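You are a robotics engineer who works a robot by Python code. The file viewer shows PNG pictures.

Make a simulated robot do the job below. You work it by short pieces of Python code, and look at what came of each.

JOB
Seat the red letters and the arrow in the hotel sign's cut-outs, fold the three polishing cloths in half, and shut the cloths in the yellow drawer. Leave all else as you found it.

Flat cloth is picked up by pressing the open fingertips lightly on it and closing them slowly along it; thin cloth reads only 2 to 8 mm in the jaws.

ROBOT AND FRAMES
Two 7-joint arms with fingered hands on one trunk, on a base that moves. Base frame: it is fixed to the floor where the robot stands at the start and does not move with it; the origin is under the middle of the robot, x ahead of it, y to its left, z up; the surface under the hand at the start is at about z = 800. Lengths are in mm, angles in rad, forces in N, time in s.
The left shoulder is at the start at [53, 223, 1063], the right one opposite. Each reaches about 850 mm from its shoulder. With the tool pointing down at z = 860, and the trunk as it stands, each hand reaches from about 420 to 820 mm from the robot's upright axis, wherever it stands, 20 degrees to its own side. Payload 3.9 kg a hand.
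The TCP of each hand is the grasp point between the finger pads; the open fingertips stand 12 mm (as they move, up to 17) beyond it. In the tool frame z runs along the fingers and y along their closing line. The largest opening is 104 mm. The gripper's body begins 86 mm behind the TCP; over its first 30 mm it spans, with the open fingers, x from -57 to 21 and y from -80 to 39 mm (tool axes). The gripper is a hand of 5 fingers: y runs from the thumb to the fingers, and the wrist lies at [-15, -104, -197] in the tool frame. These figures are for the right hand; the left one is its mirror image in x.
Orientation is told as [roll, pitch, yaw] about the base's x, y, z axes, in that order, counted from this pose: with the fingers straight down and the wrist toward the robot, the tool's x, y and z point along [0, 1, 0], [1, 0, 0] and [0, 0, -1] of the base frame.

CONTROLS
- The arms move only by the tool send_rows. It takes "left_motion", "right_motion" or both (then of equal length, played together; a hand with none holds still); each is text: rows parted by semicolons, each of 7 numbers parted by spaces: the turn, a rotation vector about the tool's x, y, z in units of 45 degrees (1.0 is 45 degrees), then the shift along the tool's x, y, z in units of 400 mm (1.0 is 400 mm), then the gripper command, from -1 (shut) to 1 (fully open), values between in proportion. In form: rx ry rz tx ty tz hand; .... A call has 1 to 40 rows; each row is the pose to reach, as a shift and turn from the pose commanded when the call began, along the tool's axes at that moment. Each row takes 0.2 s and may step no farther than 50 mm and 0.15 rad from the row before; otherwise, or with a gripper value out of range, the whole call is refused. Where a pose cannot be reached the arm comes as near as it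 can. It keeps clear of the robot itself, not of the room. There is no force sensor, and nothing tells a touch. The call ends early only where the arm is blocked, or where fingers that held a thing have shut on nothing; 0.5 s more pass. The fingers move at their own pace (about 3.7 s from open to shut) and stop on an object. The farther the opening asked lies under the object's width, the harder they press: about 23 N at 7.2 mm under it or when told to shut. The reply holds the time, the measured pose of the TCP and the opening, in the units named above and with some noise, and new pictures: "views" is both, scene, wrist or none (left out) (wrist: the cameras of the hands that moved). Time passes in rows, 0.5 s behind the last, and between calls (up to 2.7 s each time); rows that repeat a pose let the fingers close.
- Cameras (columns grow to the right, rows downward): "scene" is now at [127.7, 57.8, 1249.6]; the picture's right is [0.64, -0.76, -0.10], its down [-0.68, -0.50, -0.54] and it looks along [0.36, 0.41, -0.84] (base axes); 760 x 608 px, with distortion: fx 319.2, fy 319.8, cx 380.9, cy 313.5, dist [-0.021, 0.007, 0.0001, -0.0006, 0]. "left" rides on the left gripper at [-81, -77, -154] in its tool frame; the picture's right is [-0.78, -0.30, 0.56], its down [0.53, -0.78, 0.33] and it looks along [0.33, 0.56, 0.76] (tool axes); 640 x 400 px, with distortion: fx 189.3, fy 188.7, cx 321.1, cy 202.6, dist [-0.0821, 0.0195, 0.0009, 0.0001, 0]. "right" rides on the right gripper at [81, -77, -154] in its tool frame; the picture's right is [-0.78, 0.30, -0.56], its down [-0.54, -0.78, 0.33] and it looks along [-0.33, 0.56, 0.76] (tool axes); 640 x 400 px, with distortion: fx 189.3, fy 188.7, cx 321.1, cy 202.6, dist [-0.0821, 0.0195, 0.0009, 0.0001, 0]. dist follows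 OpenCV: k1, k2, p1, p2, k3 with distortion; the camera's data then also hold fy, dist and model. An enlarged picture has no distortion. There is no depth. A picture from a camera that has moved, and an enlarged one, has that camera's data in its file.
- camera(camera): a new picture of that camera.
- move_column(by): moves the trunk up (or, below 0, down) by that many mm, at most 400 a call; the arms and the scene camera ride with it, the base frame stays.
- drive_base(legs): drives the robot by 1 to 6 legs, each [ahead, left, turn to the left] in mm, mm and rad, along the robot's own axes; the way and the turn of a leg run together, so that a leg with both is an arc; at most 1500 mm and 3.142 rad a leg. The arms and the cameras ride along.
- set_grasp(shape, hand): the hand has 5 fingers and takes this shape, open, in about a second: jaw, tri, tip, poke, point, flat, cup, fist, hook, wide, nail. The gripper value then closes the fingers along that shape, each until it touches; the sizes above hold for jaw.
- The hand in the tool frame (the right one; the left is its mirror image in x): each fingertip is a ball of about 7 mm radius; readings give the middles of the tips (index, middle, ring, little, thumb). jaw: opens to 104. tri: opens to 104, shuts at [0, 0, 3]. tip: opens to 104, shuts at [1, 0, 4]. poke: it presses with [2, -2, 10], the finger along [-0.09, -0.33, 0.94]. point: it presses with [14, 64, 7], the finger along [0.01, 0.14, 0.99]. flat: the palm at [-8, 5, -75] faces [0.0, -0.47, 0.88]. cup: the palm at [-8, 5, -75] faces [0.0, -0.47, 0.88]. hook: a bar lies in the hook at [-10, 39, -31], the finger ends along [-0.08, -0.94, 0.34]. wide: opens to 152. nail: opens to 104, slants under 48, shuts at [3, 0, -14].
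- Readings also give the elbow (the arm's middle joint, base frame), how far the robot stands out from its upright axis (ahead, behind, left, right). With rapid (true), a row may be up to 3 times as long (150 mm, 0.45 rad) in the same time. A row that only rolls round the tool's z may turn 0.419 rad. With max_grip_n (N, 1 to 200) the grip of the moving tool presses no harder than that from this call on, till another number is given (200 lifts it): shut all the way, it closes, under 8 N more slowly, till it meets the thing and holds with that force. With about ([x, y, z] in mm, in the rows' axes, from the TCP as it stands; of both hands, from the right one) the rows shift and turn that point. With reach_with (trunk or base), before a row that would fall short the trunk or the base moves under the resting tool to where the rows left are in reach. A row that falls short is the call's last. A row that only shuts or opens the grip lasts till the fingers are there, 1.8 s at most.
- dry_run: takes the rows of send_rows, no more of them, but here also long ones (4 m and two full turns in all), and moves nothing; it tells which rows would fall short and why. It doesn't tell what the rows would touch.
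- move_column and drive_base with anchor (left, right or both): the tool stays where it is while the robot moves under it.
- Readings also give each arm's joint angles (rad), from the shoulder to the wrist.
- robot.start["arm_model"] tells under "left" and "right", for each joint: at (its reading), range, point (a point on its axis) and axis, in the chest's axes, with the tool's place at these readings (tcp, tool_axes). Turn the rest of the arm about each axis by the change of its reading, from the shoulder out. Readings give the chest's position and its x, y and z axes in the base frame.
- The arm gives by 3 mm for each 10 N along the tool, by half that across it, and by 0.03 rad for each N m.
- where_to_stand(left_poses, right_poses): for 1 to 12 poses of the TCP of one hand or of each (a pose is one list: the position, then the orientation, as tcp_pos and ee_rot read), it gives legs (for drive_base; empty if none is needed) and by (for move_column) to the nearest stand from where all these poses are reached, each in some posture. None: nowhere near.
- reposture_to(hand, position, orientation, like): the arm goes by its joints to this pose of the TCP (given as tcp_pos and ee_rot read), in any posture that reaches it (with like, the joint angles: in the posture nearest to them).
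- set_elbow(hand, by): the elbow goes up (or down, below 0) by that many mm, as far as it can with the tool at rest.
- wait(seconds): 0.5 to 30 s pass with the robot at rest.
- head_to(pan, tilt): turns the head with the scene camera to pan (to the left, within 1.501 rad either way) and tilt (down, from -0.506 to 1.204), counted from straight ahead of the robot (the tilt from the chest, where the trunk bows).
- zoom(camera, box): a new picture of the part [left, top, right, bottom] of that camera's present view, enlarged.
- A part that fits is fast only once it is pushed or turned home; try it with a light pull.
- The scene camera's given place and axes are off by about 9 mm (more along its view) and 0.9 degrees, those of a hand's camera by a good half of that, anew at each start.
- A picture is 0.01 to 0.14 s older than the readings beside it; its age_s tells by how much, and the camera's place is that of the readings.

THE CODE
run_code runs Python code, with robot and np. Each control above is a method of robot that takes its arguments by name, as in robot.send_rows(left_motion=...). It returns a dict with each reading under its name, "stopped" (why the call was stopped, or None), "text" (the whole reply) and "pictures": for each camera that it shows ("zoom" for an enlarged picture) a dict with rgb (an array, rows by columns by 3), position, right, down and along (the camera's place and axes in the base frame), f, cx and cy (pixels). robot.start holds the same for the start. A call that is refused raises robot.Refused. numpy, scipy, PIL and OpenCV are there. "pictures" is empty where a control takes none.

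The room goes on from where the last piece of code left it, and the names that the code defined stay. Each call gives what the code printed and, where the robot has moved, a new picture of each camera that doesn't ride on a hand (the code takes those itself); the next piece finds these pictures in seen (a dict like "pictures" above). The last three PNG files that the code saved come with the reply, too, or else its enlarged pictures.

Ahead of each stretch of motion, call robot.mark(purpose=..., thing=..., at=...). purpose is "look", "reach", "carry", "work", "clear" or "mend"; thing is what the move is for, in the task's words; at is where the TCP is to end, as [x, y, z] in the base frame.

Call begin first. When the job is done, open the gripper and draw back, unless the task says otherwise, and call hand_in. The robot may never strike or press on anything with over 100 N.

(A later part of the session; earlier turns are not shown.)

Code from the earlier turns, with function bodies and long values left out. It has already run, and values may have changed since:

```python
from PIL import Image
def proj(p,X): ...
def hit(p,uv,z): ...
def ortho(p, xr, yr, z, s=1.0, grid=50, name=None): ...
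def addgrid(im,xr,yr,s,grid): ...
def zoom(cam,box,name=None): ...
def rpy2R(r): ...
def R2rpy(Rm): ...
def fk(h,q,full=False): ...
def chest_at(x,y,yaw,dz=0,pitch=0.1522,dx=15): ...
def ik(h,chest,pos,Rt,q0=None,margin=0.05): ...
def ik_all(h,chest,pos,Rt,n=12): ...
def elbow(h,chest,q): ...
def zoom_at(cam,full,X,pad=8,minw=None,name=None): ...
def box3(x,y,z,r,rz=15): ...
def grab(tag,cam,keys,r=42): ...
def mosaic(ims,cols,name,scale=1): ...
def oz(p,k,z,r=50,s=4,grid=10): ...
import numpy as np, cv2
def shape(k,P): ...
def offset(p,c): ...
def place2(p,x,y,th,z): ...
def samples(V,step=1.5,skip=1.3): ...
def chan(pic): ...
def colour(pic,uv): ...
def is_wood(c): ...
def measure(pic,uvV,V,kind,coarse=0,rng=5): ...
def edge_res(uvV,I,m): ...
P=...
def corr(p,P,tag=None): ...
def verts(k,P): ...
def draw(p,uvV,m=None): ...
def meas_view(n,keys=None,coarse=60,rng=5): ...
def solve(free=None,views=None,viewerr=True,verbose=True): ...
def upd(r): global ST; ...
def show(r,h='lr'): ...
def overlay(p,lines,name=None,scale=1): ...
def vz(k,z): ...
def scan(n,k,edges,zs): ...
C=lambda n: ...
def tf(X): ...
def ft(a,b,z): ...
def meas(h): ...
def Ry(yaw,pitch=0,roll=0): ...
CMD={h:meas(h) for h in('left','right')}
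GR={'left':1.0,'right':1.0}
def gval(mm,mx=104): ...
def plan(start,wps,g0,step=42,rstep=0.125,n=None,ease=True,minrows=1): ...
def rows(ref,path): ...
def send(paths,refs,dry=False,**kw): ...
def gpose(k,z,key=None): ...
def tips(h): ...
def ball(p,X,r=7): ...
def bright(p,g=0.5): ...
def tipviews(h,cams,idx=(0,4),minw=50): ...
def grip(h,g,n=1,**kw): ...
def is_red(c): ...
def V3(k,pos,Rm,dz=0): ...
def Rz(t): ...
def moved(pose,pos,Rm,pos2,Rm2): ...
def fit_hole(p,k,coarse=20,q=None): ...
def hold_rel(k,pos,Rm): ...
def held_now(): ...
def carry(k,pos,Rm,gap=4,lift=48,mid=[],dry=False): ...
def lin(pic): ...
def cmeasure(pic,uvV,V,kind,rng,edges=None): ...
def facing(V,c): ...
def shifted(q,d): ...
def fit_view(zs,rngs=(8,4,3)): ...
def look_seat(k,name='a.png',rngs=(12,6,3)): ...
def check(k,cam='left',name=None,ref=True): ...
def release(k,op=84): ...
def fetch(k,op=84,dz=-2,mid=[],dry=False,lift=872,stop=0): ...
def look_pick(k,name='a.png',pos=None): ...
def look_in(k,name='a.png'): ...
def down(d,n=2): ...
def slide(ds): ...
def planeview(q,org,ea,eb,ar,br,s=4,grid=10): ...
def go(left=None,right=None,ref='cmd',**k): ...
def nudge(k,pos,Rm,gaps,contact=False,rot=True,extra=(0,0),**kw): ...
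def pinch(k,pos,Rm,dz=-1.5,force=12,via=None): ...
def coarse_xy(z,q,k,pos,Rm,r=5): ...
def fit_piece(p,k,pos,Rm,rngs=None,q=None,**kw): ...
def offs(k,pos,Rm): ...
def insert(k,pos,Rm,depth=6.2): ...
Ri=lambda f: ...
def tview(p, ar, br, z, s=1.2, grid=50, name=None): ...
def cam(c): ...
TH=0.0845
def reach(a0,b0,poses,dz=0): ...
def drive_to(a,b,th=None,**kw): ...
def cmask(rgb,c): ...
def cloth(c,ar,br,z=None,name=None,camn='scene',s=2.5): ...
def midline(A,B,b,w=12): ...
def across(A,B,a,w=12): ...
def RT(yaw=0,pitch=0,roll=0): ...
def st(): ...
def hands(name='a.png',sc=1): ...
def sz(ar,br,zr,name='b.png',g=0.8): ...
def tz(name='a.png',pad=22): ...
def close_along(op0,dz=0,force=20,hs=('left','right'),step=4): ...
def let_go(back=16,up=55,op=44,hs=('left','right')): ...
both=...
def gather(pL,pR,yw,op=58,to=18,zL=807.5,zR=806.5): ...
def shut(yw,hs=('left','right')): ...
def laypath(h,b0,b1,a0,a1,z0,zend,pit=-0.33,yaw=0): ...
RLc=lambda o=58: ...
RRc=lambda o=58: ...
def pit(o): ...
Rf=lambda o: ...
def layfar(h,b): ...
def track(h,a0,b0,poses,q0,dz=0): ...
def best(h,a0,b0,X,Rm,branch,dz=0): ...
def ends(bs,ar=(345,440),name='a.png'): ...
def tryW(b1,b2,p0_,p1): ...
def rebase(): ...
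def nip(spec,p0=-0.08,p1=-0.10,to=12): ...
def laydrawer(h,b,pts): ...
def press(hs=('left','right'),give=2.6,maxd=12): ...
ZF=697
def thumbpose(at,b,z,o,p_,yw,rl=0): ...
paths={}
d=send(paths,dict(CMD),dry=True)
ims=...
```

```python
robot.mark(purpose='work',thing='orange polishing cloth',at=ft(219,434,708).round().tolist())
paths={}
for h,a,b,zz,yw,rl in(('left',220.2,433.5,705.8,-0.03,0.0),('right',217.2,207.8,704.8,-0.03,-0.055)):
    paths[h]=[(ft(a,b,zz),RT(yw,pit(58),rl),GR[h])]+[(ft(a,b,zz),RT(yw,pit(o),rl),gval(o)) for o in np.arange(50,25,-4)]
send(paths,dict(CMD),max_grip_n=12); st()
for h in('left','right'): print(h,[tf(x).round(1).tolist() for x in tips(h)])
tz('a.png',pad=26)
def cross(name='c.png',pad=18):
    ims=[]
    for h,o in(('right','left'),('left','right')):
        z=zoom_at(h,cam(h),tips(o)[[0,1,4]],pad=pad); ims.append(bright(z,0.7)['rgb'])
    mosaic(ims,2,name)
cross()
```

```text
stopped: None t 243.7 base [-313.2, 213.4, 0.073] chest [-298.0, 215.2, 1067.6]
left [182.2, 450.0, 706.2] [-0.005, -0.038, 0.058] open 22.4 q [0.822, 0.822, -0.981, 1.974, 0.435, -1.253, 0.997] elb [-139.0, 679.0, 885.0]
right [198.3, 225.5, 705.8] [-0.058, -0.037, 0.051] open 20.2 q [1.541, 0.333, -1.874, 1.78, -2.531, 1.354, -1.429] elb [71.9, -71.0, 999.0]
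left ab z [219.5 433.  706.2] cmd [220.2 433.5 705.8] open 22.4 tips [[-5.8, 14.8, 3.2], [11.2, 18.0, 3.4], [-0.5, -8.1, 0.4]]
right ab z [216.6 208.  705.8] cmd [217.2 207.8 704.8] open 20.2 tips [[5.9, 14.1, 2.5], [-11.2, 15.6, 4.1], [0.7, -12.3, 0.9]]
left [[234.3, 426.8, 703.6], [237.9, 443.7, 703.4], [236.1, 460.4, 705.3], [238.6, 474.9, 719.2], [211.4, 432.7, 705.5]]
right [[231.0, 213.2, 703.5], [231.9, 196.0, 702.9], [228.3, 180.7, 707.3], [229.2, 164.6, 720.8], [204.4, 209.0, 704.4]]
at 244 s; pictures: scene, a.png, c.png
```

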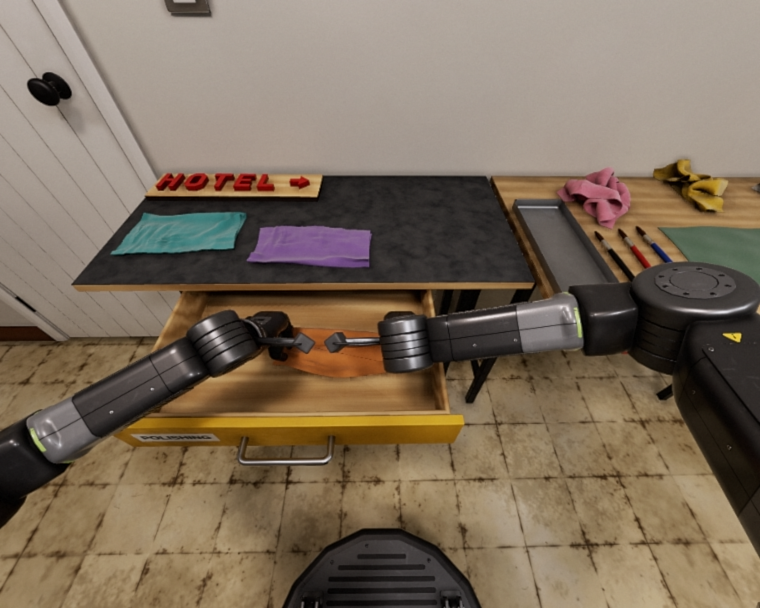

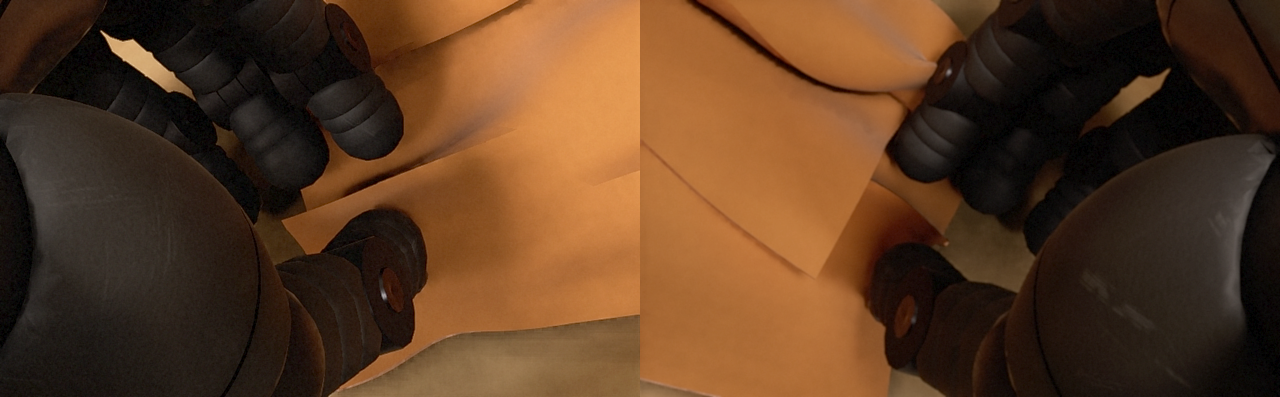

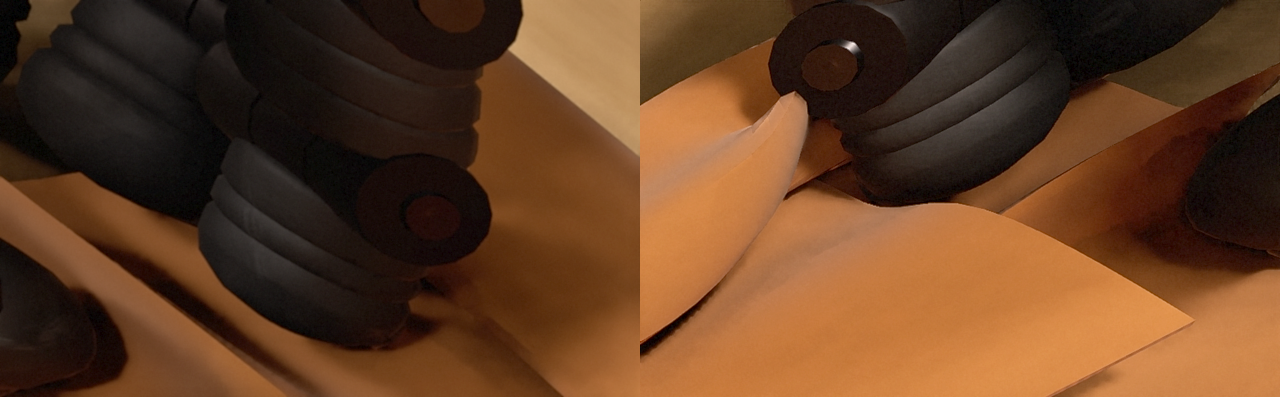

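```python
paths={'left':[(ft(220.2,433.5,706),RT(-0.03,-0.07,0),-1)],'right':[(ft(217.2,207.8,705.5),RT(-0.03,-0.07,-0.055),-1)]}
r=send(paths,dict(CMD),max_grip_n=12); st()
tz('a.png',pad=26); cross()
```

```text
stopped: None t 244.6 base [-313.2, 213.4, 0.073] chest [-297.9, 215.2, 1067.5]
left [182.8, 449.5, 706.1] [-0.005, -0.072, 0.058] open 16.5 q [0.805, 0.827, -0.981, 1.988, 0.391, -1.234, 1.016] elb [-144.0, 680.0, 883.0]
right [197.4, 226.1, 705.4] [-0.057, -0.061, 0.049] open 12.6 q [1.536, 0.33, -1.883, 1.792, -2.566, 1.368, -1.405] elb [71.0, -70.0, 997.0]
left ab z [220.1 432.5 706.1] cmd [220.2 433.5 706. ] open 16.5 tips [[-6.7, 10.5, 1.2], [11.9, 14.0, 3.1], [-1.3, -3.3, -0.8]]
right ab z [215.8 208.6 705.4] cmd [217.2 207.8 705.5] open 12.6 tips [[6.2, 8.9, 3.5], [-11.3, 10.3, 2.5], [1.0, -4.8, 0.4]]
at 245 s; pictures: scene, a.png, c.png
```

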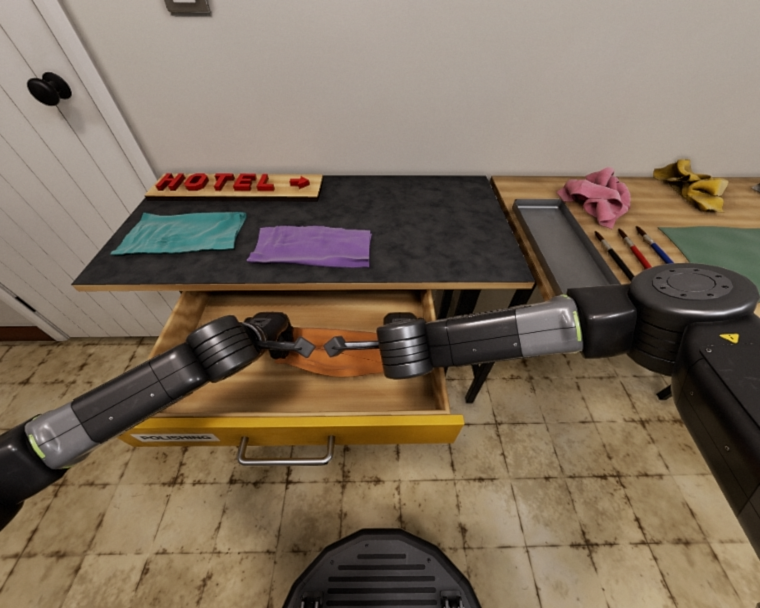

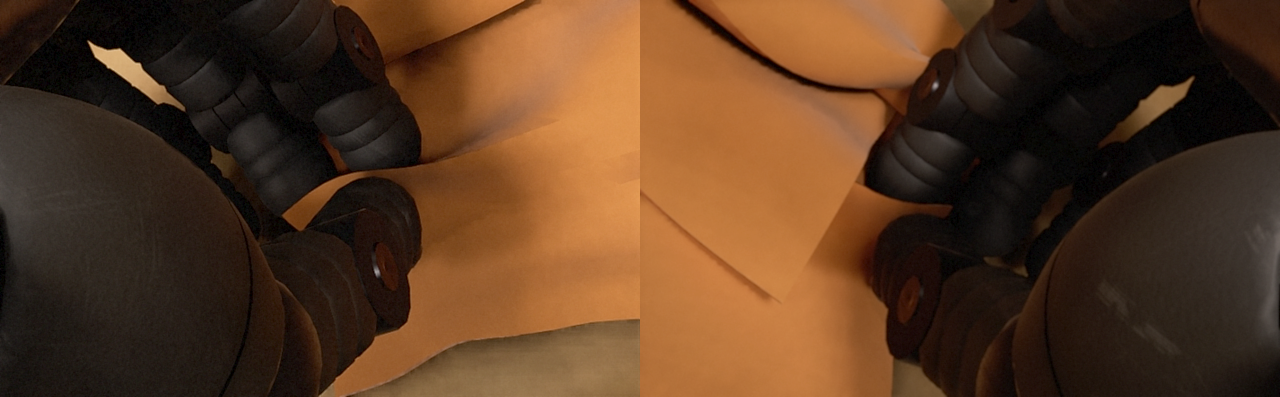

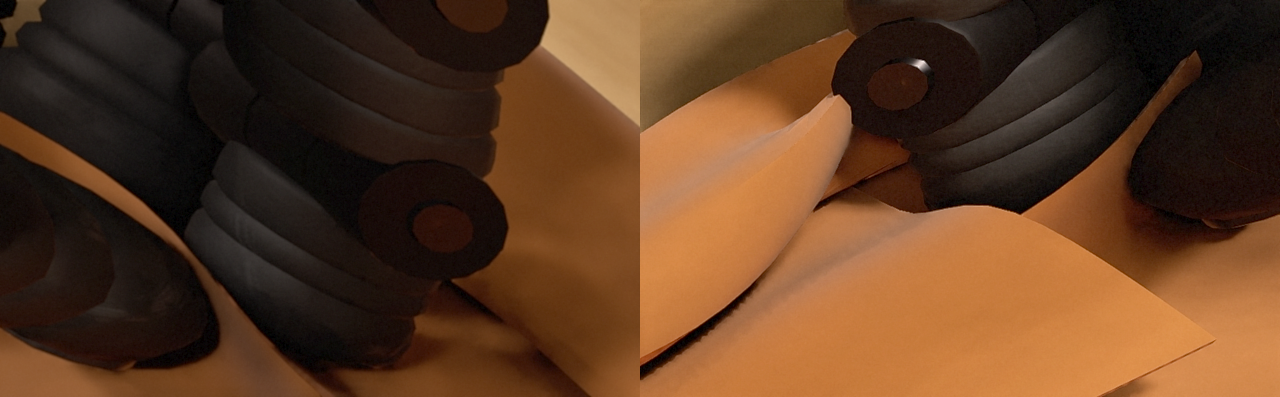

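```python
robot.mark(purpose='work',thing='orange polishing cloth',at=ft(150,433,950).round().tolist())
WL=[(ft(219,433.3,730),RT(-0.035,-0.07),-1),(ft(205,433,800),RT(-0.04,-0.05),-1),(ft(175,433,890),RT(-0.04,-0.02),-1),(ft(150,433,950),RT(-0.04,0.0),-1)]
WR=[(ft(216.5,208.3,730),RT(-0.02,-0.07,-0.04),-1),(ft(203,209,800),RT(0.0,-0.05,-0.02),-1),(ft(174,209,890),RT(0.02,-0.02),-1),(ft(150,209,950),RT(0.03,0.0),-1)]
d=go(WL,WR,dry=True,step=30)
if 'every row' in d['text']:
    go(WL,WR,step=30); st(); hands('a.png'); sz((60,330),(150,500),(690,960),'b.png')
```

```text
every row is in reach
left fingertips at the last pose, as now bent (base frame): [[124.0, 439.0, 948.0], [125.0, 456.0, 947.0], [123.0, 473.0, 949.0], [124.0, 487.0, 961.0], [110.0, 443.0, 951.0]]
right fingertips at the last pose, as now bent (base frame): [[140.0, 229.0, 947.0], [143.0, 212.0, 948.0], [143.0, 196.0, 950.0], [147.0, 180.0, 962.0], [127.0, 222.0, 950.0]]
stopped: None t 247.3 base [-313.2, 213.4, 0.073] chest [-298.6, 215.0, 1069.0]
left [112.3, 444.5, 949.9] [-0.002, -0.003, 0.049] open 2.2 q [1.384, 0.909, -0.838, 2.299, 1.079, -1.81, 1.089] elb [-91.0, 703.0, 1006.0]
right [131.7, 222.0, 951.1] [-0.002, 0.002, 0.108] open 0.6 q [1.953, 0.443, -1.508, 2.1, -1.955, 1.635, -1.543] elb [60.0, -106.0, 1135.0]
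left ab z [149.4 433.4 949.9] cmd [150. 433. 950.] open 2.2 tips [[-7.5, 9.8, 4.0], [11.1, 7.4, 2.7], [-1.5, -2.2, 0.9]]
right ab z [150.  210.1 951.1] cmd [150. 209. 950.] open 0.6 tips [[5.4, 9.1, 3.3], [-10.6, 3.4, 2.1], [-0.1, -3.5, 1.6]]
at 248 s; pictures: scene, a.png, b.png
```

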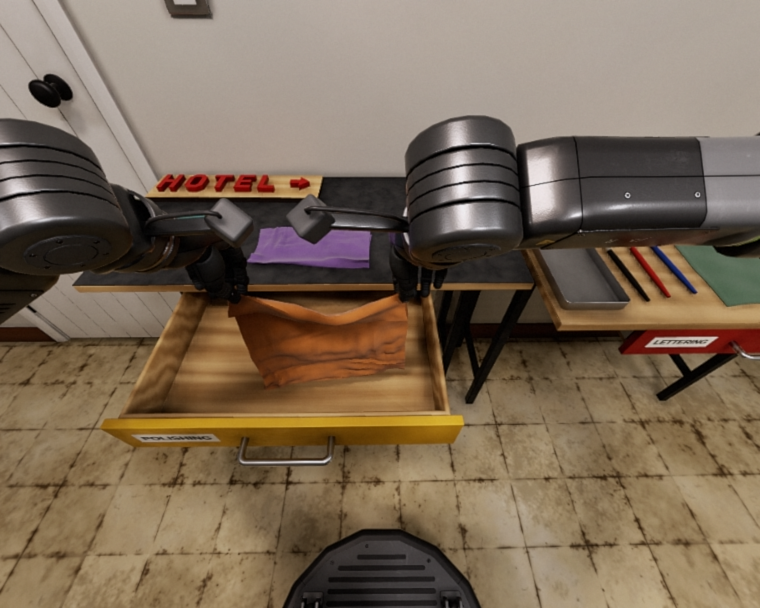

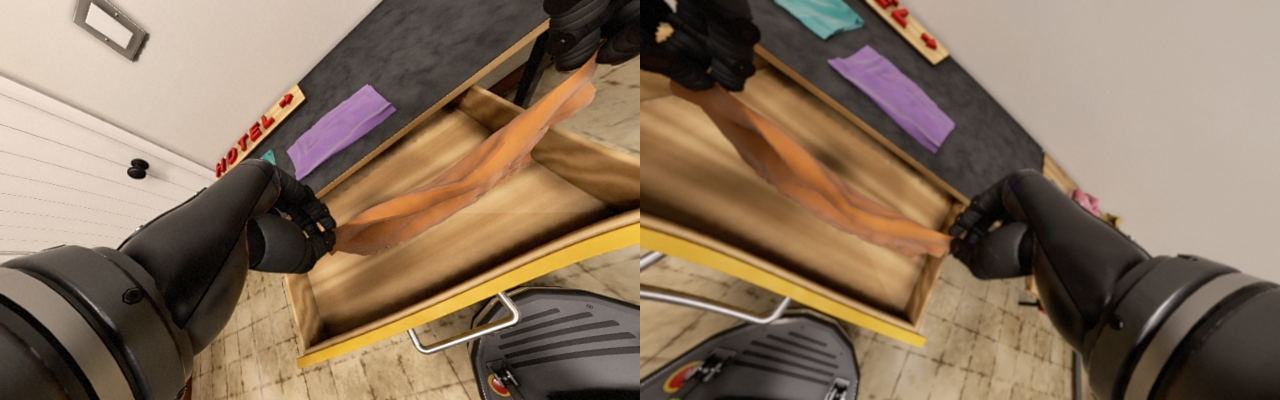

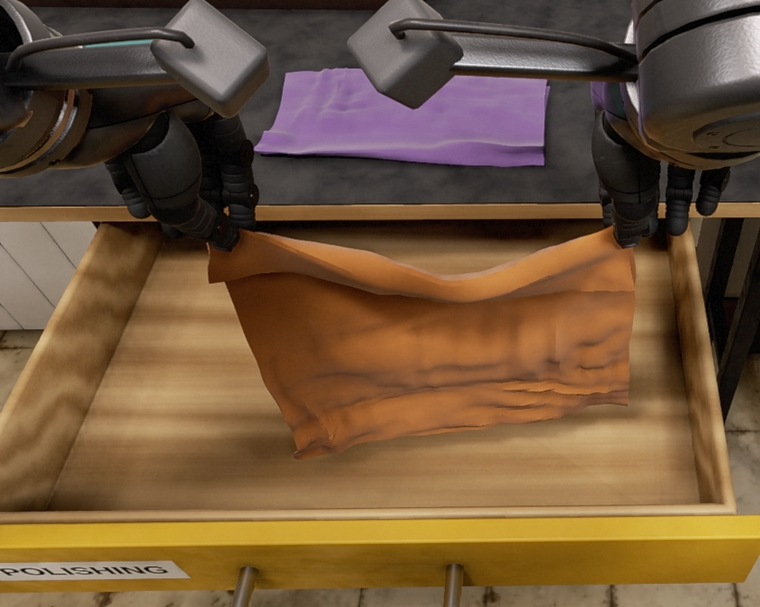

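```python
qs=sz((60,260),(150,500),(690,960),'b.png')
box=[ft(a,b,z) for a in(100,220) for b in(190,470) for z in(720,930)]
zl=zoom_at('left',cam('left'),box,pad=2); zr=zoom_at('right',cam('right'),box,pad=2)
ql,qr=corr(zl,P),corr(zr,P)
Image.fromarray(cv2.resize(bright(zl,0.8)['rgb'],None,fx=1,fy=1)).save('a.png'); Image.fromarray(bright(zr,0.8)['rgb']).save('c.png')
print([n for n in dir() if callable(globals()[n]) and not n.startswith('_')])
print(zl['rgb'].shape,qs['rgb'].shape)
```

```text
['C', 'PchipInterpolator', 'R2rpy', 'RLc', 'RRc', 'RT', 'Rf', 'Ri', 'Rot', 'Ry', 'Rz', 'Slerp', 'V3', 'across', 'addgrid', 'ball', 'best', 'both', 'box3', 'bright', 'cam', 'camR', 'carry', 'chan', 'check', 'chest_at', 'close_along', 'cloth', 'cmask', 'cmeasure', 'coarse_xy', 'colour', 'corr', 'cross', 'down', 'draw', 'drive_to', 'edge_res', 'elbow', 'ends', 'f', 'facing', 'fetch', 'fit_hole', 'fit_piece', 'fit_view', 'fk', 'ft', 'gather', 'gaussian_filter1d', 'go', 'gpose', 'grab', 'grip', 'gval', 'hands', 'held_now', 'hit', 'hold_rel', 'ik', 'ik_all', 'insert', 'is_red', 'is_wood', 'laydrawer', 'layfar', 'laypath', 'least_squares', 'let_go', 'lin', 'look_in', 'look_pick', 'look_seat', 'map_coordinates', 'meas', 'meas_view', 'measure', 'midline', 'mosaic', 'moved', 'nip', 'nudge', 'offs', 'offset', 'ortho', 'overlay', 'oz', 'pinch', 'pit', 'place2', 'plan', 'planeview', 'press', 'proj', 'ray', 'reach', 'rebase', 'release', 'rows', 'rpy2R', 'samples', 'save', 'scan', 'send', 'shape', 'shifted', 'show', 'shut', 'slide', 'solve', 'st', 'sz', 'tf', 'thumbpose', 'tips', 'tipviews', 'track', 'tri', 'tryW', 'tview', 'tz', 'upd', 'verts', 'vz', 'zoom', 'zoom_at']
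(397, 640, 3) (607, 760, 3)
at 250 s; pictures: b.png, a.png, c.png
```

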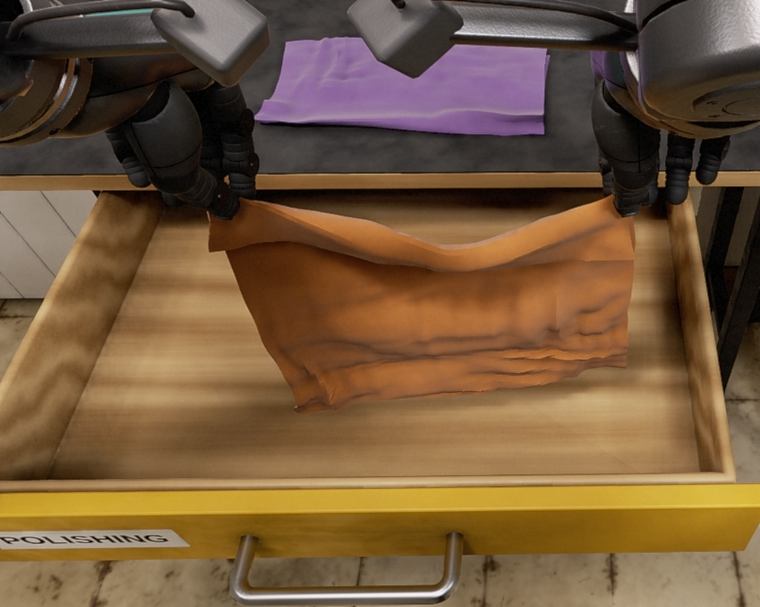

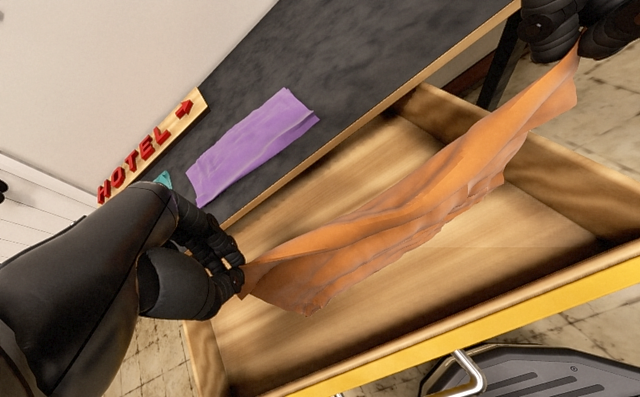

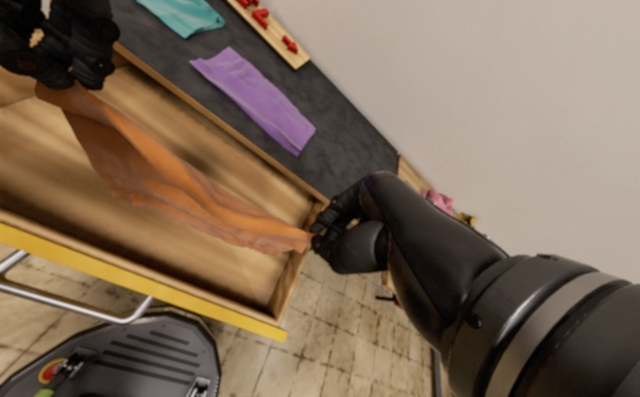

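```python
def T3(*obs):
    A=np.zeros((3,3)); b=np.zeros(3); L=[]
    for q,uv in obs:
        d=np.array(q['along'])+(uv[0]-q['cx'])/q['f']*np.array(q['right'])+(uv[1]-q['cy'])/q.get('fy',q['f'])*np.array(q['down']); d/=np.linalg.norm(d)
        M=np.eye(3)-np.outer(d,d); A+=M; b+=M@q['position']; L.append((M,q['position']))
    X=np.linalg.solve(A,b); return tf(X).round(0),[round(float(np.linalg.norm(M@(X-o))),1) for M,o in L]
print('BL',T3((qs,(295,410)),(ql,(306,317)),(qr,(114,195))))
print('BR',T3((qs,(626,366)),(ql,(504,183))))
print('flapL',T3((qs,(209,251)),(ql,(241,299)),(qr,(37,95))))
print('flapR',T3((qs,(634,261)),(ql,(577,104)),(qr,(303,253))))
```

```text
BL (array([133., 447., 740.]), [1.1, 0.5, 0.7])
BR (array([148., 196., 784.]), [6.1, 6.1])
flapL (array([141., 449., 919.]), [1.0, 0.0, 1.0])
flapR (array([143., 202., 905.]), [1.0, 0.4, 1.4])
at 250 s; pictures: none, as the robot has not moved
```

```python
for z in (735,745,755,765,775):
    X=hit(qs,(626,366),z)[0]; print(z,tf(X).round(0),proj(ql,X).round(0),proj(qr,X).round(0))
im=bright(zl,0.8)['rgb'][120:260,400:560]; im2=bright(zr,0.8)['rgb'][160:300,170:330]
mosaic([cv2.resize(im,None,fx=4,fy=4,interpolation=cv2.INTER_CUBIC),cv2.resize(im2,None,fx=4,fy=4,interpolation=cv2.INTER_CUBIC)],2,'a.png')
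def FW(h,b,pts):
    s=-1 if h=='left' else 1
    return [(ft(a,b,z),RT(s*0.03,p_),-1) for a,z,p_ in pts]
for pl in (0.35,0.5,0.65):
    d=go(FW('left',436,[(112,909,0),(165,887,-0.02),(260,778,-0.08),(215,760,pl*0.6),(180,730,pl),(172,714,pl)]),FW('right',207,[(112,897,0),(165,875,-0.02),(260,766,-0.08),(220,755,pl*0.6),(190,735,pl),(182,714,pl)]),dry=True)
print(robot.start['arm_model']['right'])
```

```text
735 [171. 195. 735.] [471. 196.] [271. 251.]
745 [165. 196. 745.] [477. 195.] [271. 253.]
755 [159. 197. 755.] [483. 195.] [271. 255.]
765 [153. 198. 765.] [490. 195.] [271. 257.]
775 [147. 199. 775.] [498. 195.] [270. 259.]
every row is in reach
left fingertips at the last pose, as now bent (base frame): [[143.0, 442.0, 707.0], [139.0, 460.0, 708.0], [136.0, 476.0, 711.0], [141.0, 491.0, 723.0], [132.0, 447.0, 713.0]]
right fingertips at the last pose, as now bent (base frame): [[169.0, 229.0, 707.0], [167.0, 212.0, 711.0], [167.0, 196.0, 713.0], [175.0, 180.0, 724.0], [159.0, 222.0, 715.0]]
every row is in reach
left fingertips at the last pose, as now bent (base frame): [[142.0, 442.0, 705.0], [138.0, 459.0, 708.0], [136.0, 476.0, 711.0], [142.0, 491.0, 722.0], [132.0, 447.0, 714.0]]
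right fingertips at the last pose, as now bent (base frame): [[168.0, 229.0, 706.0], [167.0, 212.0, 711.0], [166.0, 196.0, 713.0], [176.0, 181.0, 723.0], [159.0, 222.0, 715.0]]
every row is in reach
left fingertips at the last pose, as now bent (base frame): [[140.0, 442.0, 704.0], [138.0, 459.0, 707.0], [135.0, 476.0, 710.0], [143.0, 491.0, 720.0], [132.0, 447.0, 714.0]]
right fingertips at the last pose, as now bent (base frame): [[167.0, 229.0, 706.0], [166.0, 212.0, 710.0], [166.0, 196.0, 713.0], [177.0, 181.0, 722.0], [159.0, 222.0, 716.0]]
{'at': [1.91951, 0.08378, -1.51023, 1.88304, -1.99177, 1.7202, -1.38841], 'range': [[-1.15192, 2.96706], [-0.40143, 2.56563], [-2.56563, 2.56563], [0.03491, 2.51327], [-2.86234, 2.86234], [-2.00713, 2.00713], [-3.00197, 3.00197]], 'point': [[39.5, -156.0, 0.2], [39.5, -225.5, 0.1], [131.6, -233.7, 33.5], [347.5, -233.2, 113.4], [343.1, -134.6, 118.4], [295.2, 65.4, 114.0], [334.5, 65.5, 75.5]], 'axis': [[0.0003, -1.0, -0.0023], [0.342, 0.0022, -0.9397], [0.9364, -0.0842, 0.3406], [-0.3462, -0.0626, 0.9361], [-0.2329, 0.9723, -0.0211], [-0.688, -0.1801, -0.703], [0.7143, 0.0028, -0.6998]], 'slides': [False, False, False, False, False, False, False], 'tcp': [427.9, 81.0, -65.4], 'tool_axes': [[-0.0011, 1.0, 0.0029], [0.9888, 0.0006, 0.1494], [0.1494, 0.003, -0.9888]]}
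at 250 s; pictures: scene, a.png
```

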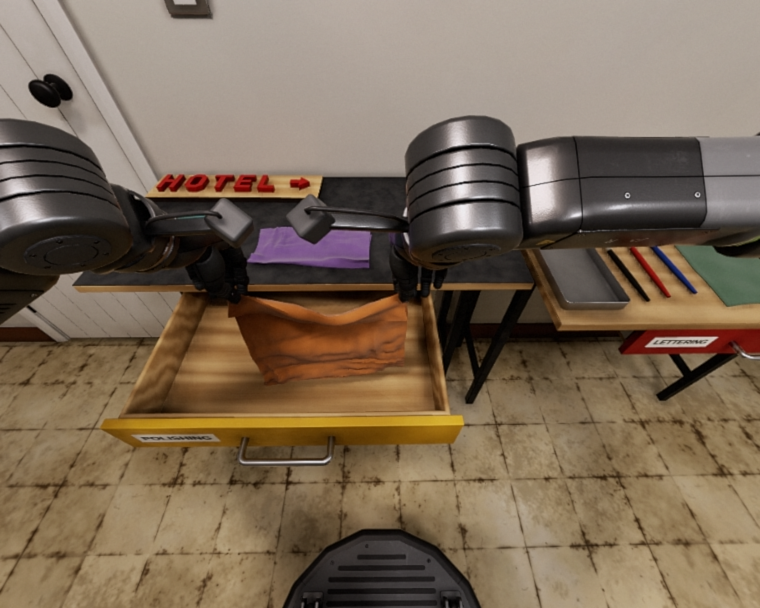

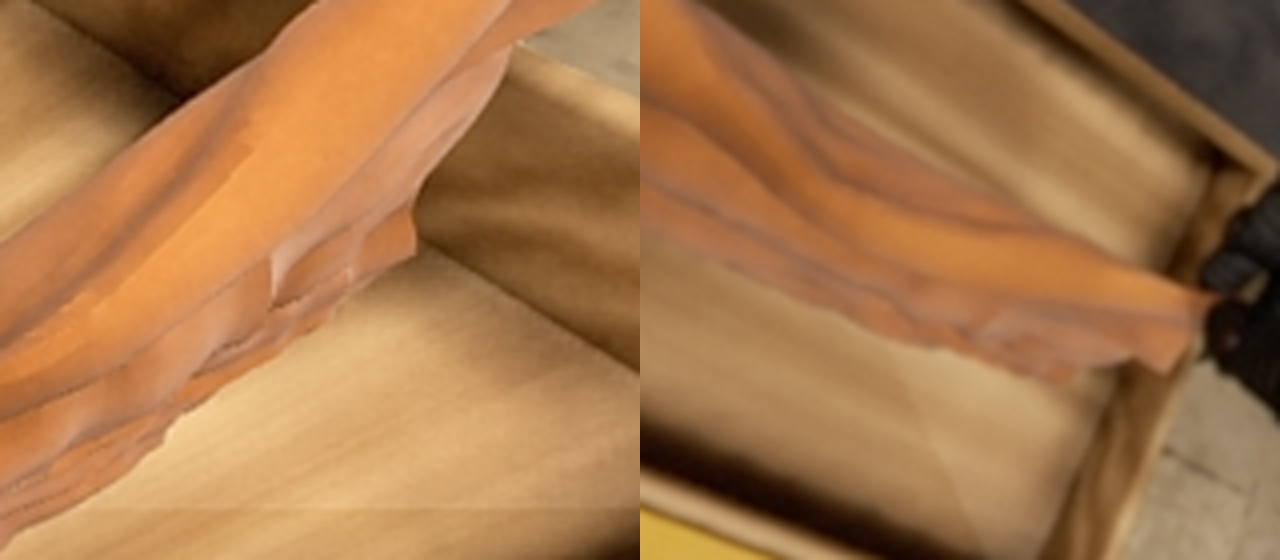

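```python
robot.mark(purpose='work',thing='orange polishing cloth',at=ft(222,436,828).round().tolist())
WL=FW('left',436,[(120,925,0),(116,907,0),(165,886,-0.02),(222,828,-0.06)])
WR=FW('right',207,[(114,914,0),(108,892,0),(163,871,-0.02),(222,814,-0.06)])
d=go(WL,WR,dry=True,step=22)
if 'every row' in d['text']:
    go(WL,WR,step=22); st(); both((70,300),(160,490),'a.png',z=ZF+2); sz((60,300),(150,500),(690,860),'b.png')
```

```text
every row is in reach
left fingertips at the last pose, as now bent (base frame): [[195.0, 447.0, 824.0], [191.0, 465.0, 825.0], [186.0, 481.0, 827.0], [186.0, 495.0, 840.0], [182.0, 452.0, 827.0]]
right fingertips at the last pose, as now bent (base frame): [[212.0, 232.0, 811.0], [209.0, 215.0, 812.0], [207.0, 199.0, 813.0], [210.0, 183.0, 826.0], [199.0, 225.0, 813.0]]
stopped: None t 252.8 base [-313.2, 213.4, 0.073] chest [-297.8, 215.2, 1067.8]
left [184.3, 453.7, 827.7] [-0.005, -0.058, 0.056] open 2.2 q [1.133, 0.902, -1.002, 2.11, 0.703, -1.443, 1.016] elb [-110.0, 699.0, 951.0]
right [203.4, 225.8, 814.3] [0.0, -0.054, 0.11] open 0.6 q [1.714, 0.431, -1.738, 1.925, -2.351, 1.381, -1.548] elb [70.0, -101.0, 1056.0]
left ab z [221.9 436.5 827.7] cmd [222. 436. 828.] open 2.2 tips [[-7.5, 9.8, 4.0], [11.1, 7.4, 2.7], [-1.5, -2.2, 0.9]]
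right ab z [221.7 207.8 814.3] cmd [222. 207. 814.] open 0.6 tips [[6.2, 8.0, 4.0], [-10.6, 3.4, 2.1], [-0.1, -3.5, 1.6]]
at 253 s; pictures: scene, a.png, b.png
```

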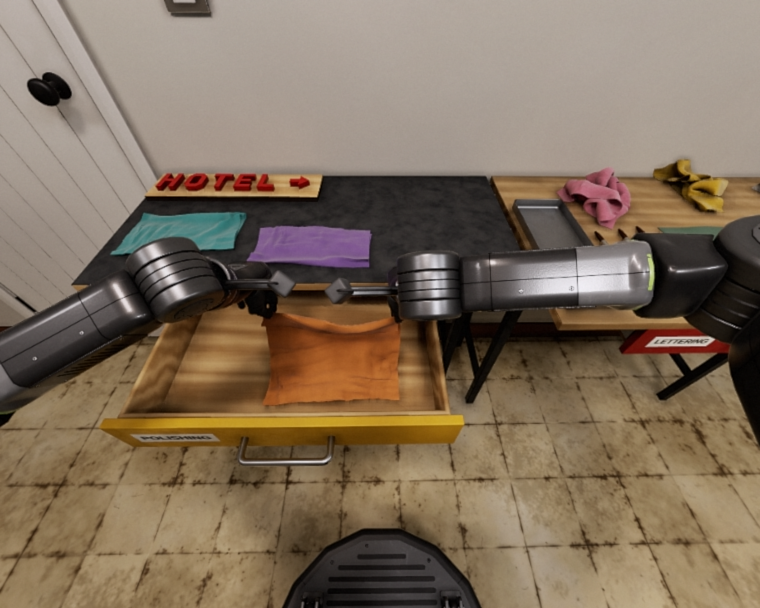

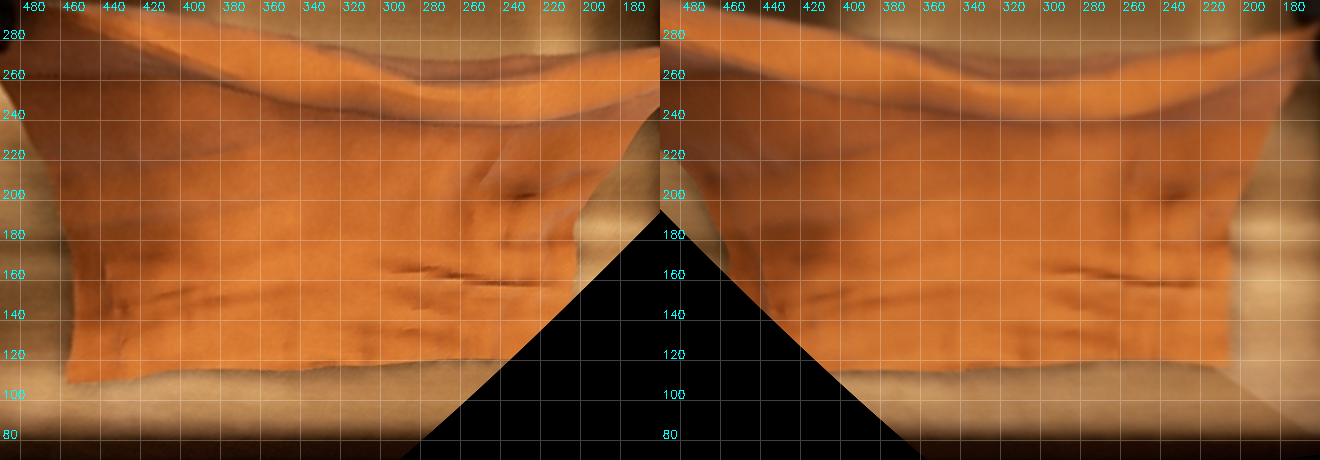

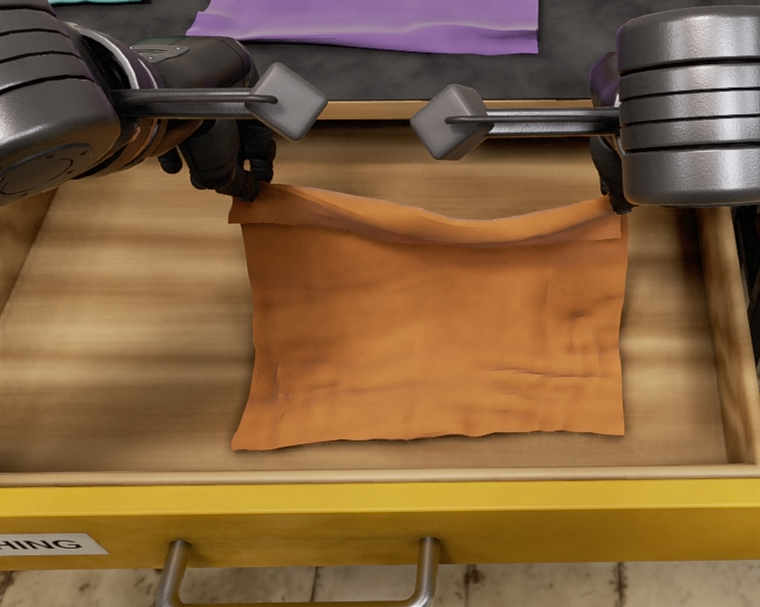

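```python
robot.mark(purpose='work',thing='orange polishing cloth',at=ft(154,437,745).round().tolist())
WL=FW('left',437,[(245,799,-0.05),(216,785,0.15),(180,770,0.4),(154,745,0.6)])
WR=FW('right',208,[(251,784,-0.05),(227,771,0.15),(202,763,0.4),(184,750,0.6)])
d=go(WL,WR,dry=True,step=18,rstep=0.1)
if 'every row' in d['text']:
    go(WL,WR,step=18,rstep=0.1); st(); both((70,300),(160,490),'a.png',z=ZF+2); qs=sz((60,300),(150,500),(690,800),'b.png'); hands('c.png')
```

```text
every row is in reach
left fingertips at the last pose, as now bent (base frame): [[123.0, 441.0, 736.0], [120.0, 459.0, 738.0], [117.0, 476.0, 741.0], [125.0, 490.0, 752.0], [114.0, 447.0, 745.0]]
right fingertips at the last pose, as now bent (base frame): [[169.0, 230.0, 742.0], [168.0, 213.0, 746.0], [168.0, 197.0, 749.0], [179.0, 182.0, 758.0], [161.0, 223.0, 752.0]]
stopped: None t 255.8 base [-313.2, 213.4, 0.073] chest [-297.5, 215.2, 1067.8]
left [116.2, 447.5, 744.8] [-0.009, 0.597, 0.054] open 2.2 q [1.115, 0.761, -1.045, 1.789, 1.131, -1.691, 0.86] elb [-83.0, 668.0, 928.0]
right [165.0, 223.5, 750.6] [0.005, 0.606, 0.108] open 0.0 q [1.597, 0.323, -1.669, 1.478, -1.717, 1.401, -1.998] elb [76.0, -67.0, 1020.0]
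left ab z [153.6 436.1 744.8] cmd [154. 437. 745.] open 2.2 tips [[-7.5, 9.8, 4.0], [11.1, 7.4, 2.7], [-1.5, -2.2, 0.9]]
right ab z [183.3 208.8 750.6] cmd [184. 208. 750.] open 0.0 tips [[5.6, 7.8, 5.1], [-11.1, 3.4, 2.3], [0.5, -3.5, 1.1]]
at 256 s; pictures: scene, a.png, b.png, c.png
```

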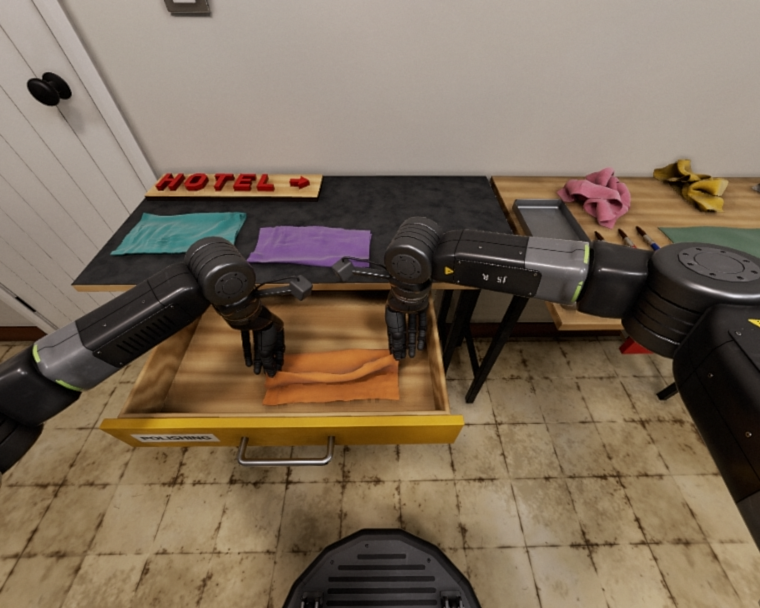

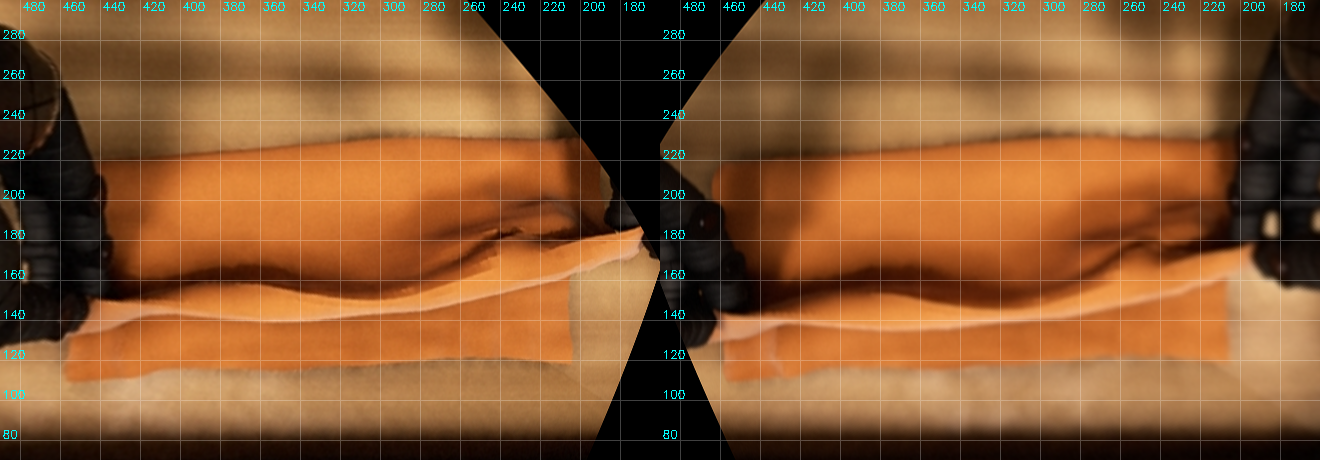

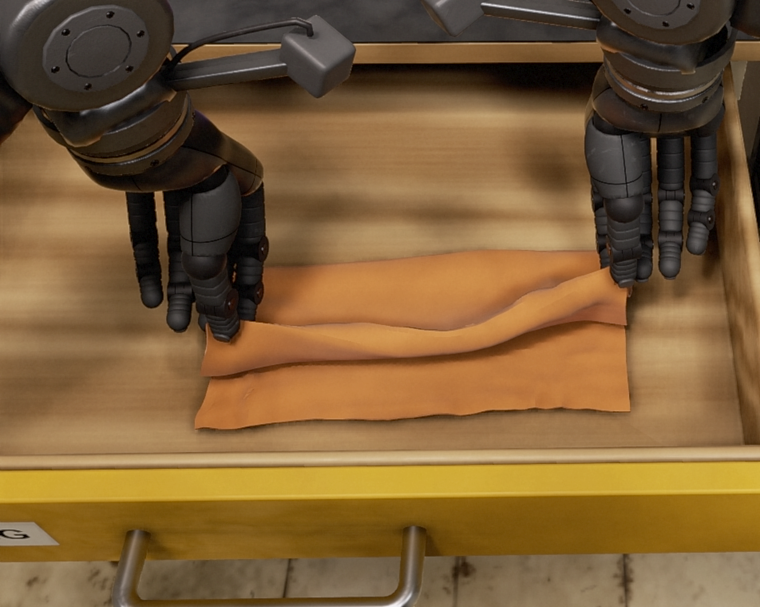

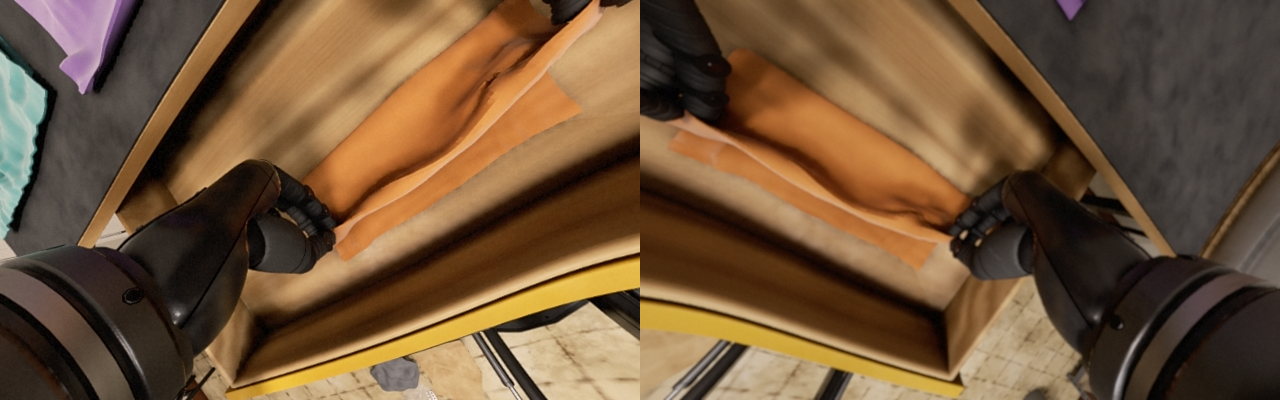

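```python
box=[ft(a,b,z) for a in(105,200) for b in(195,465) for z in(697,750)]
zl=zoom_at('left',cam('left'),box,pad=2); zr=zoom_at('right',cam('right'),box,pad=2)
ql,qr=corr(zl,P),corr(zr,P)
Image.fromarray(cv2.resize(bright(zl,0.8)['rgb'],None,fx=2,fy=2,interpolation=cv2.INTER_CUBIC)).save('a.png'); Image.fromarray(cv2.resize(bright(zr,0.8)['rgb'],None,fx=2,fy=2,interpolation=cv2.INTER_CUBIC)).save('c.png')
qs=sz((100,220),(190,470),(697,750),'b.png',g=0.7)
```

```text
at 256 s; pictures: a.png, c.png, b.png
```

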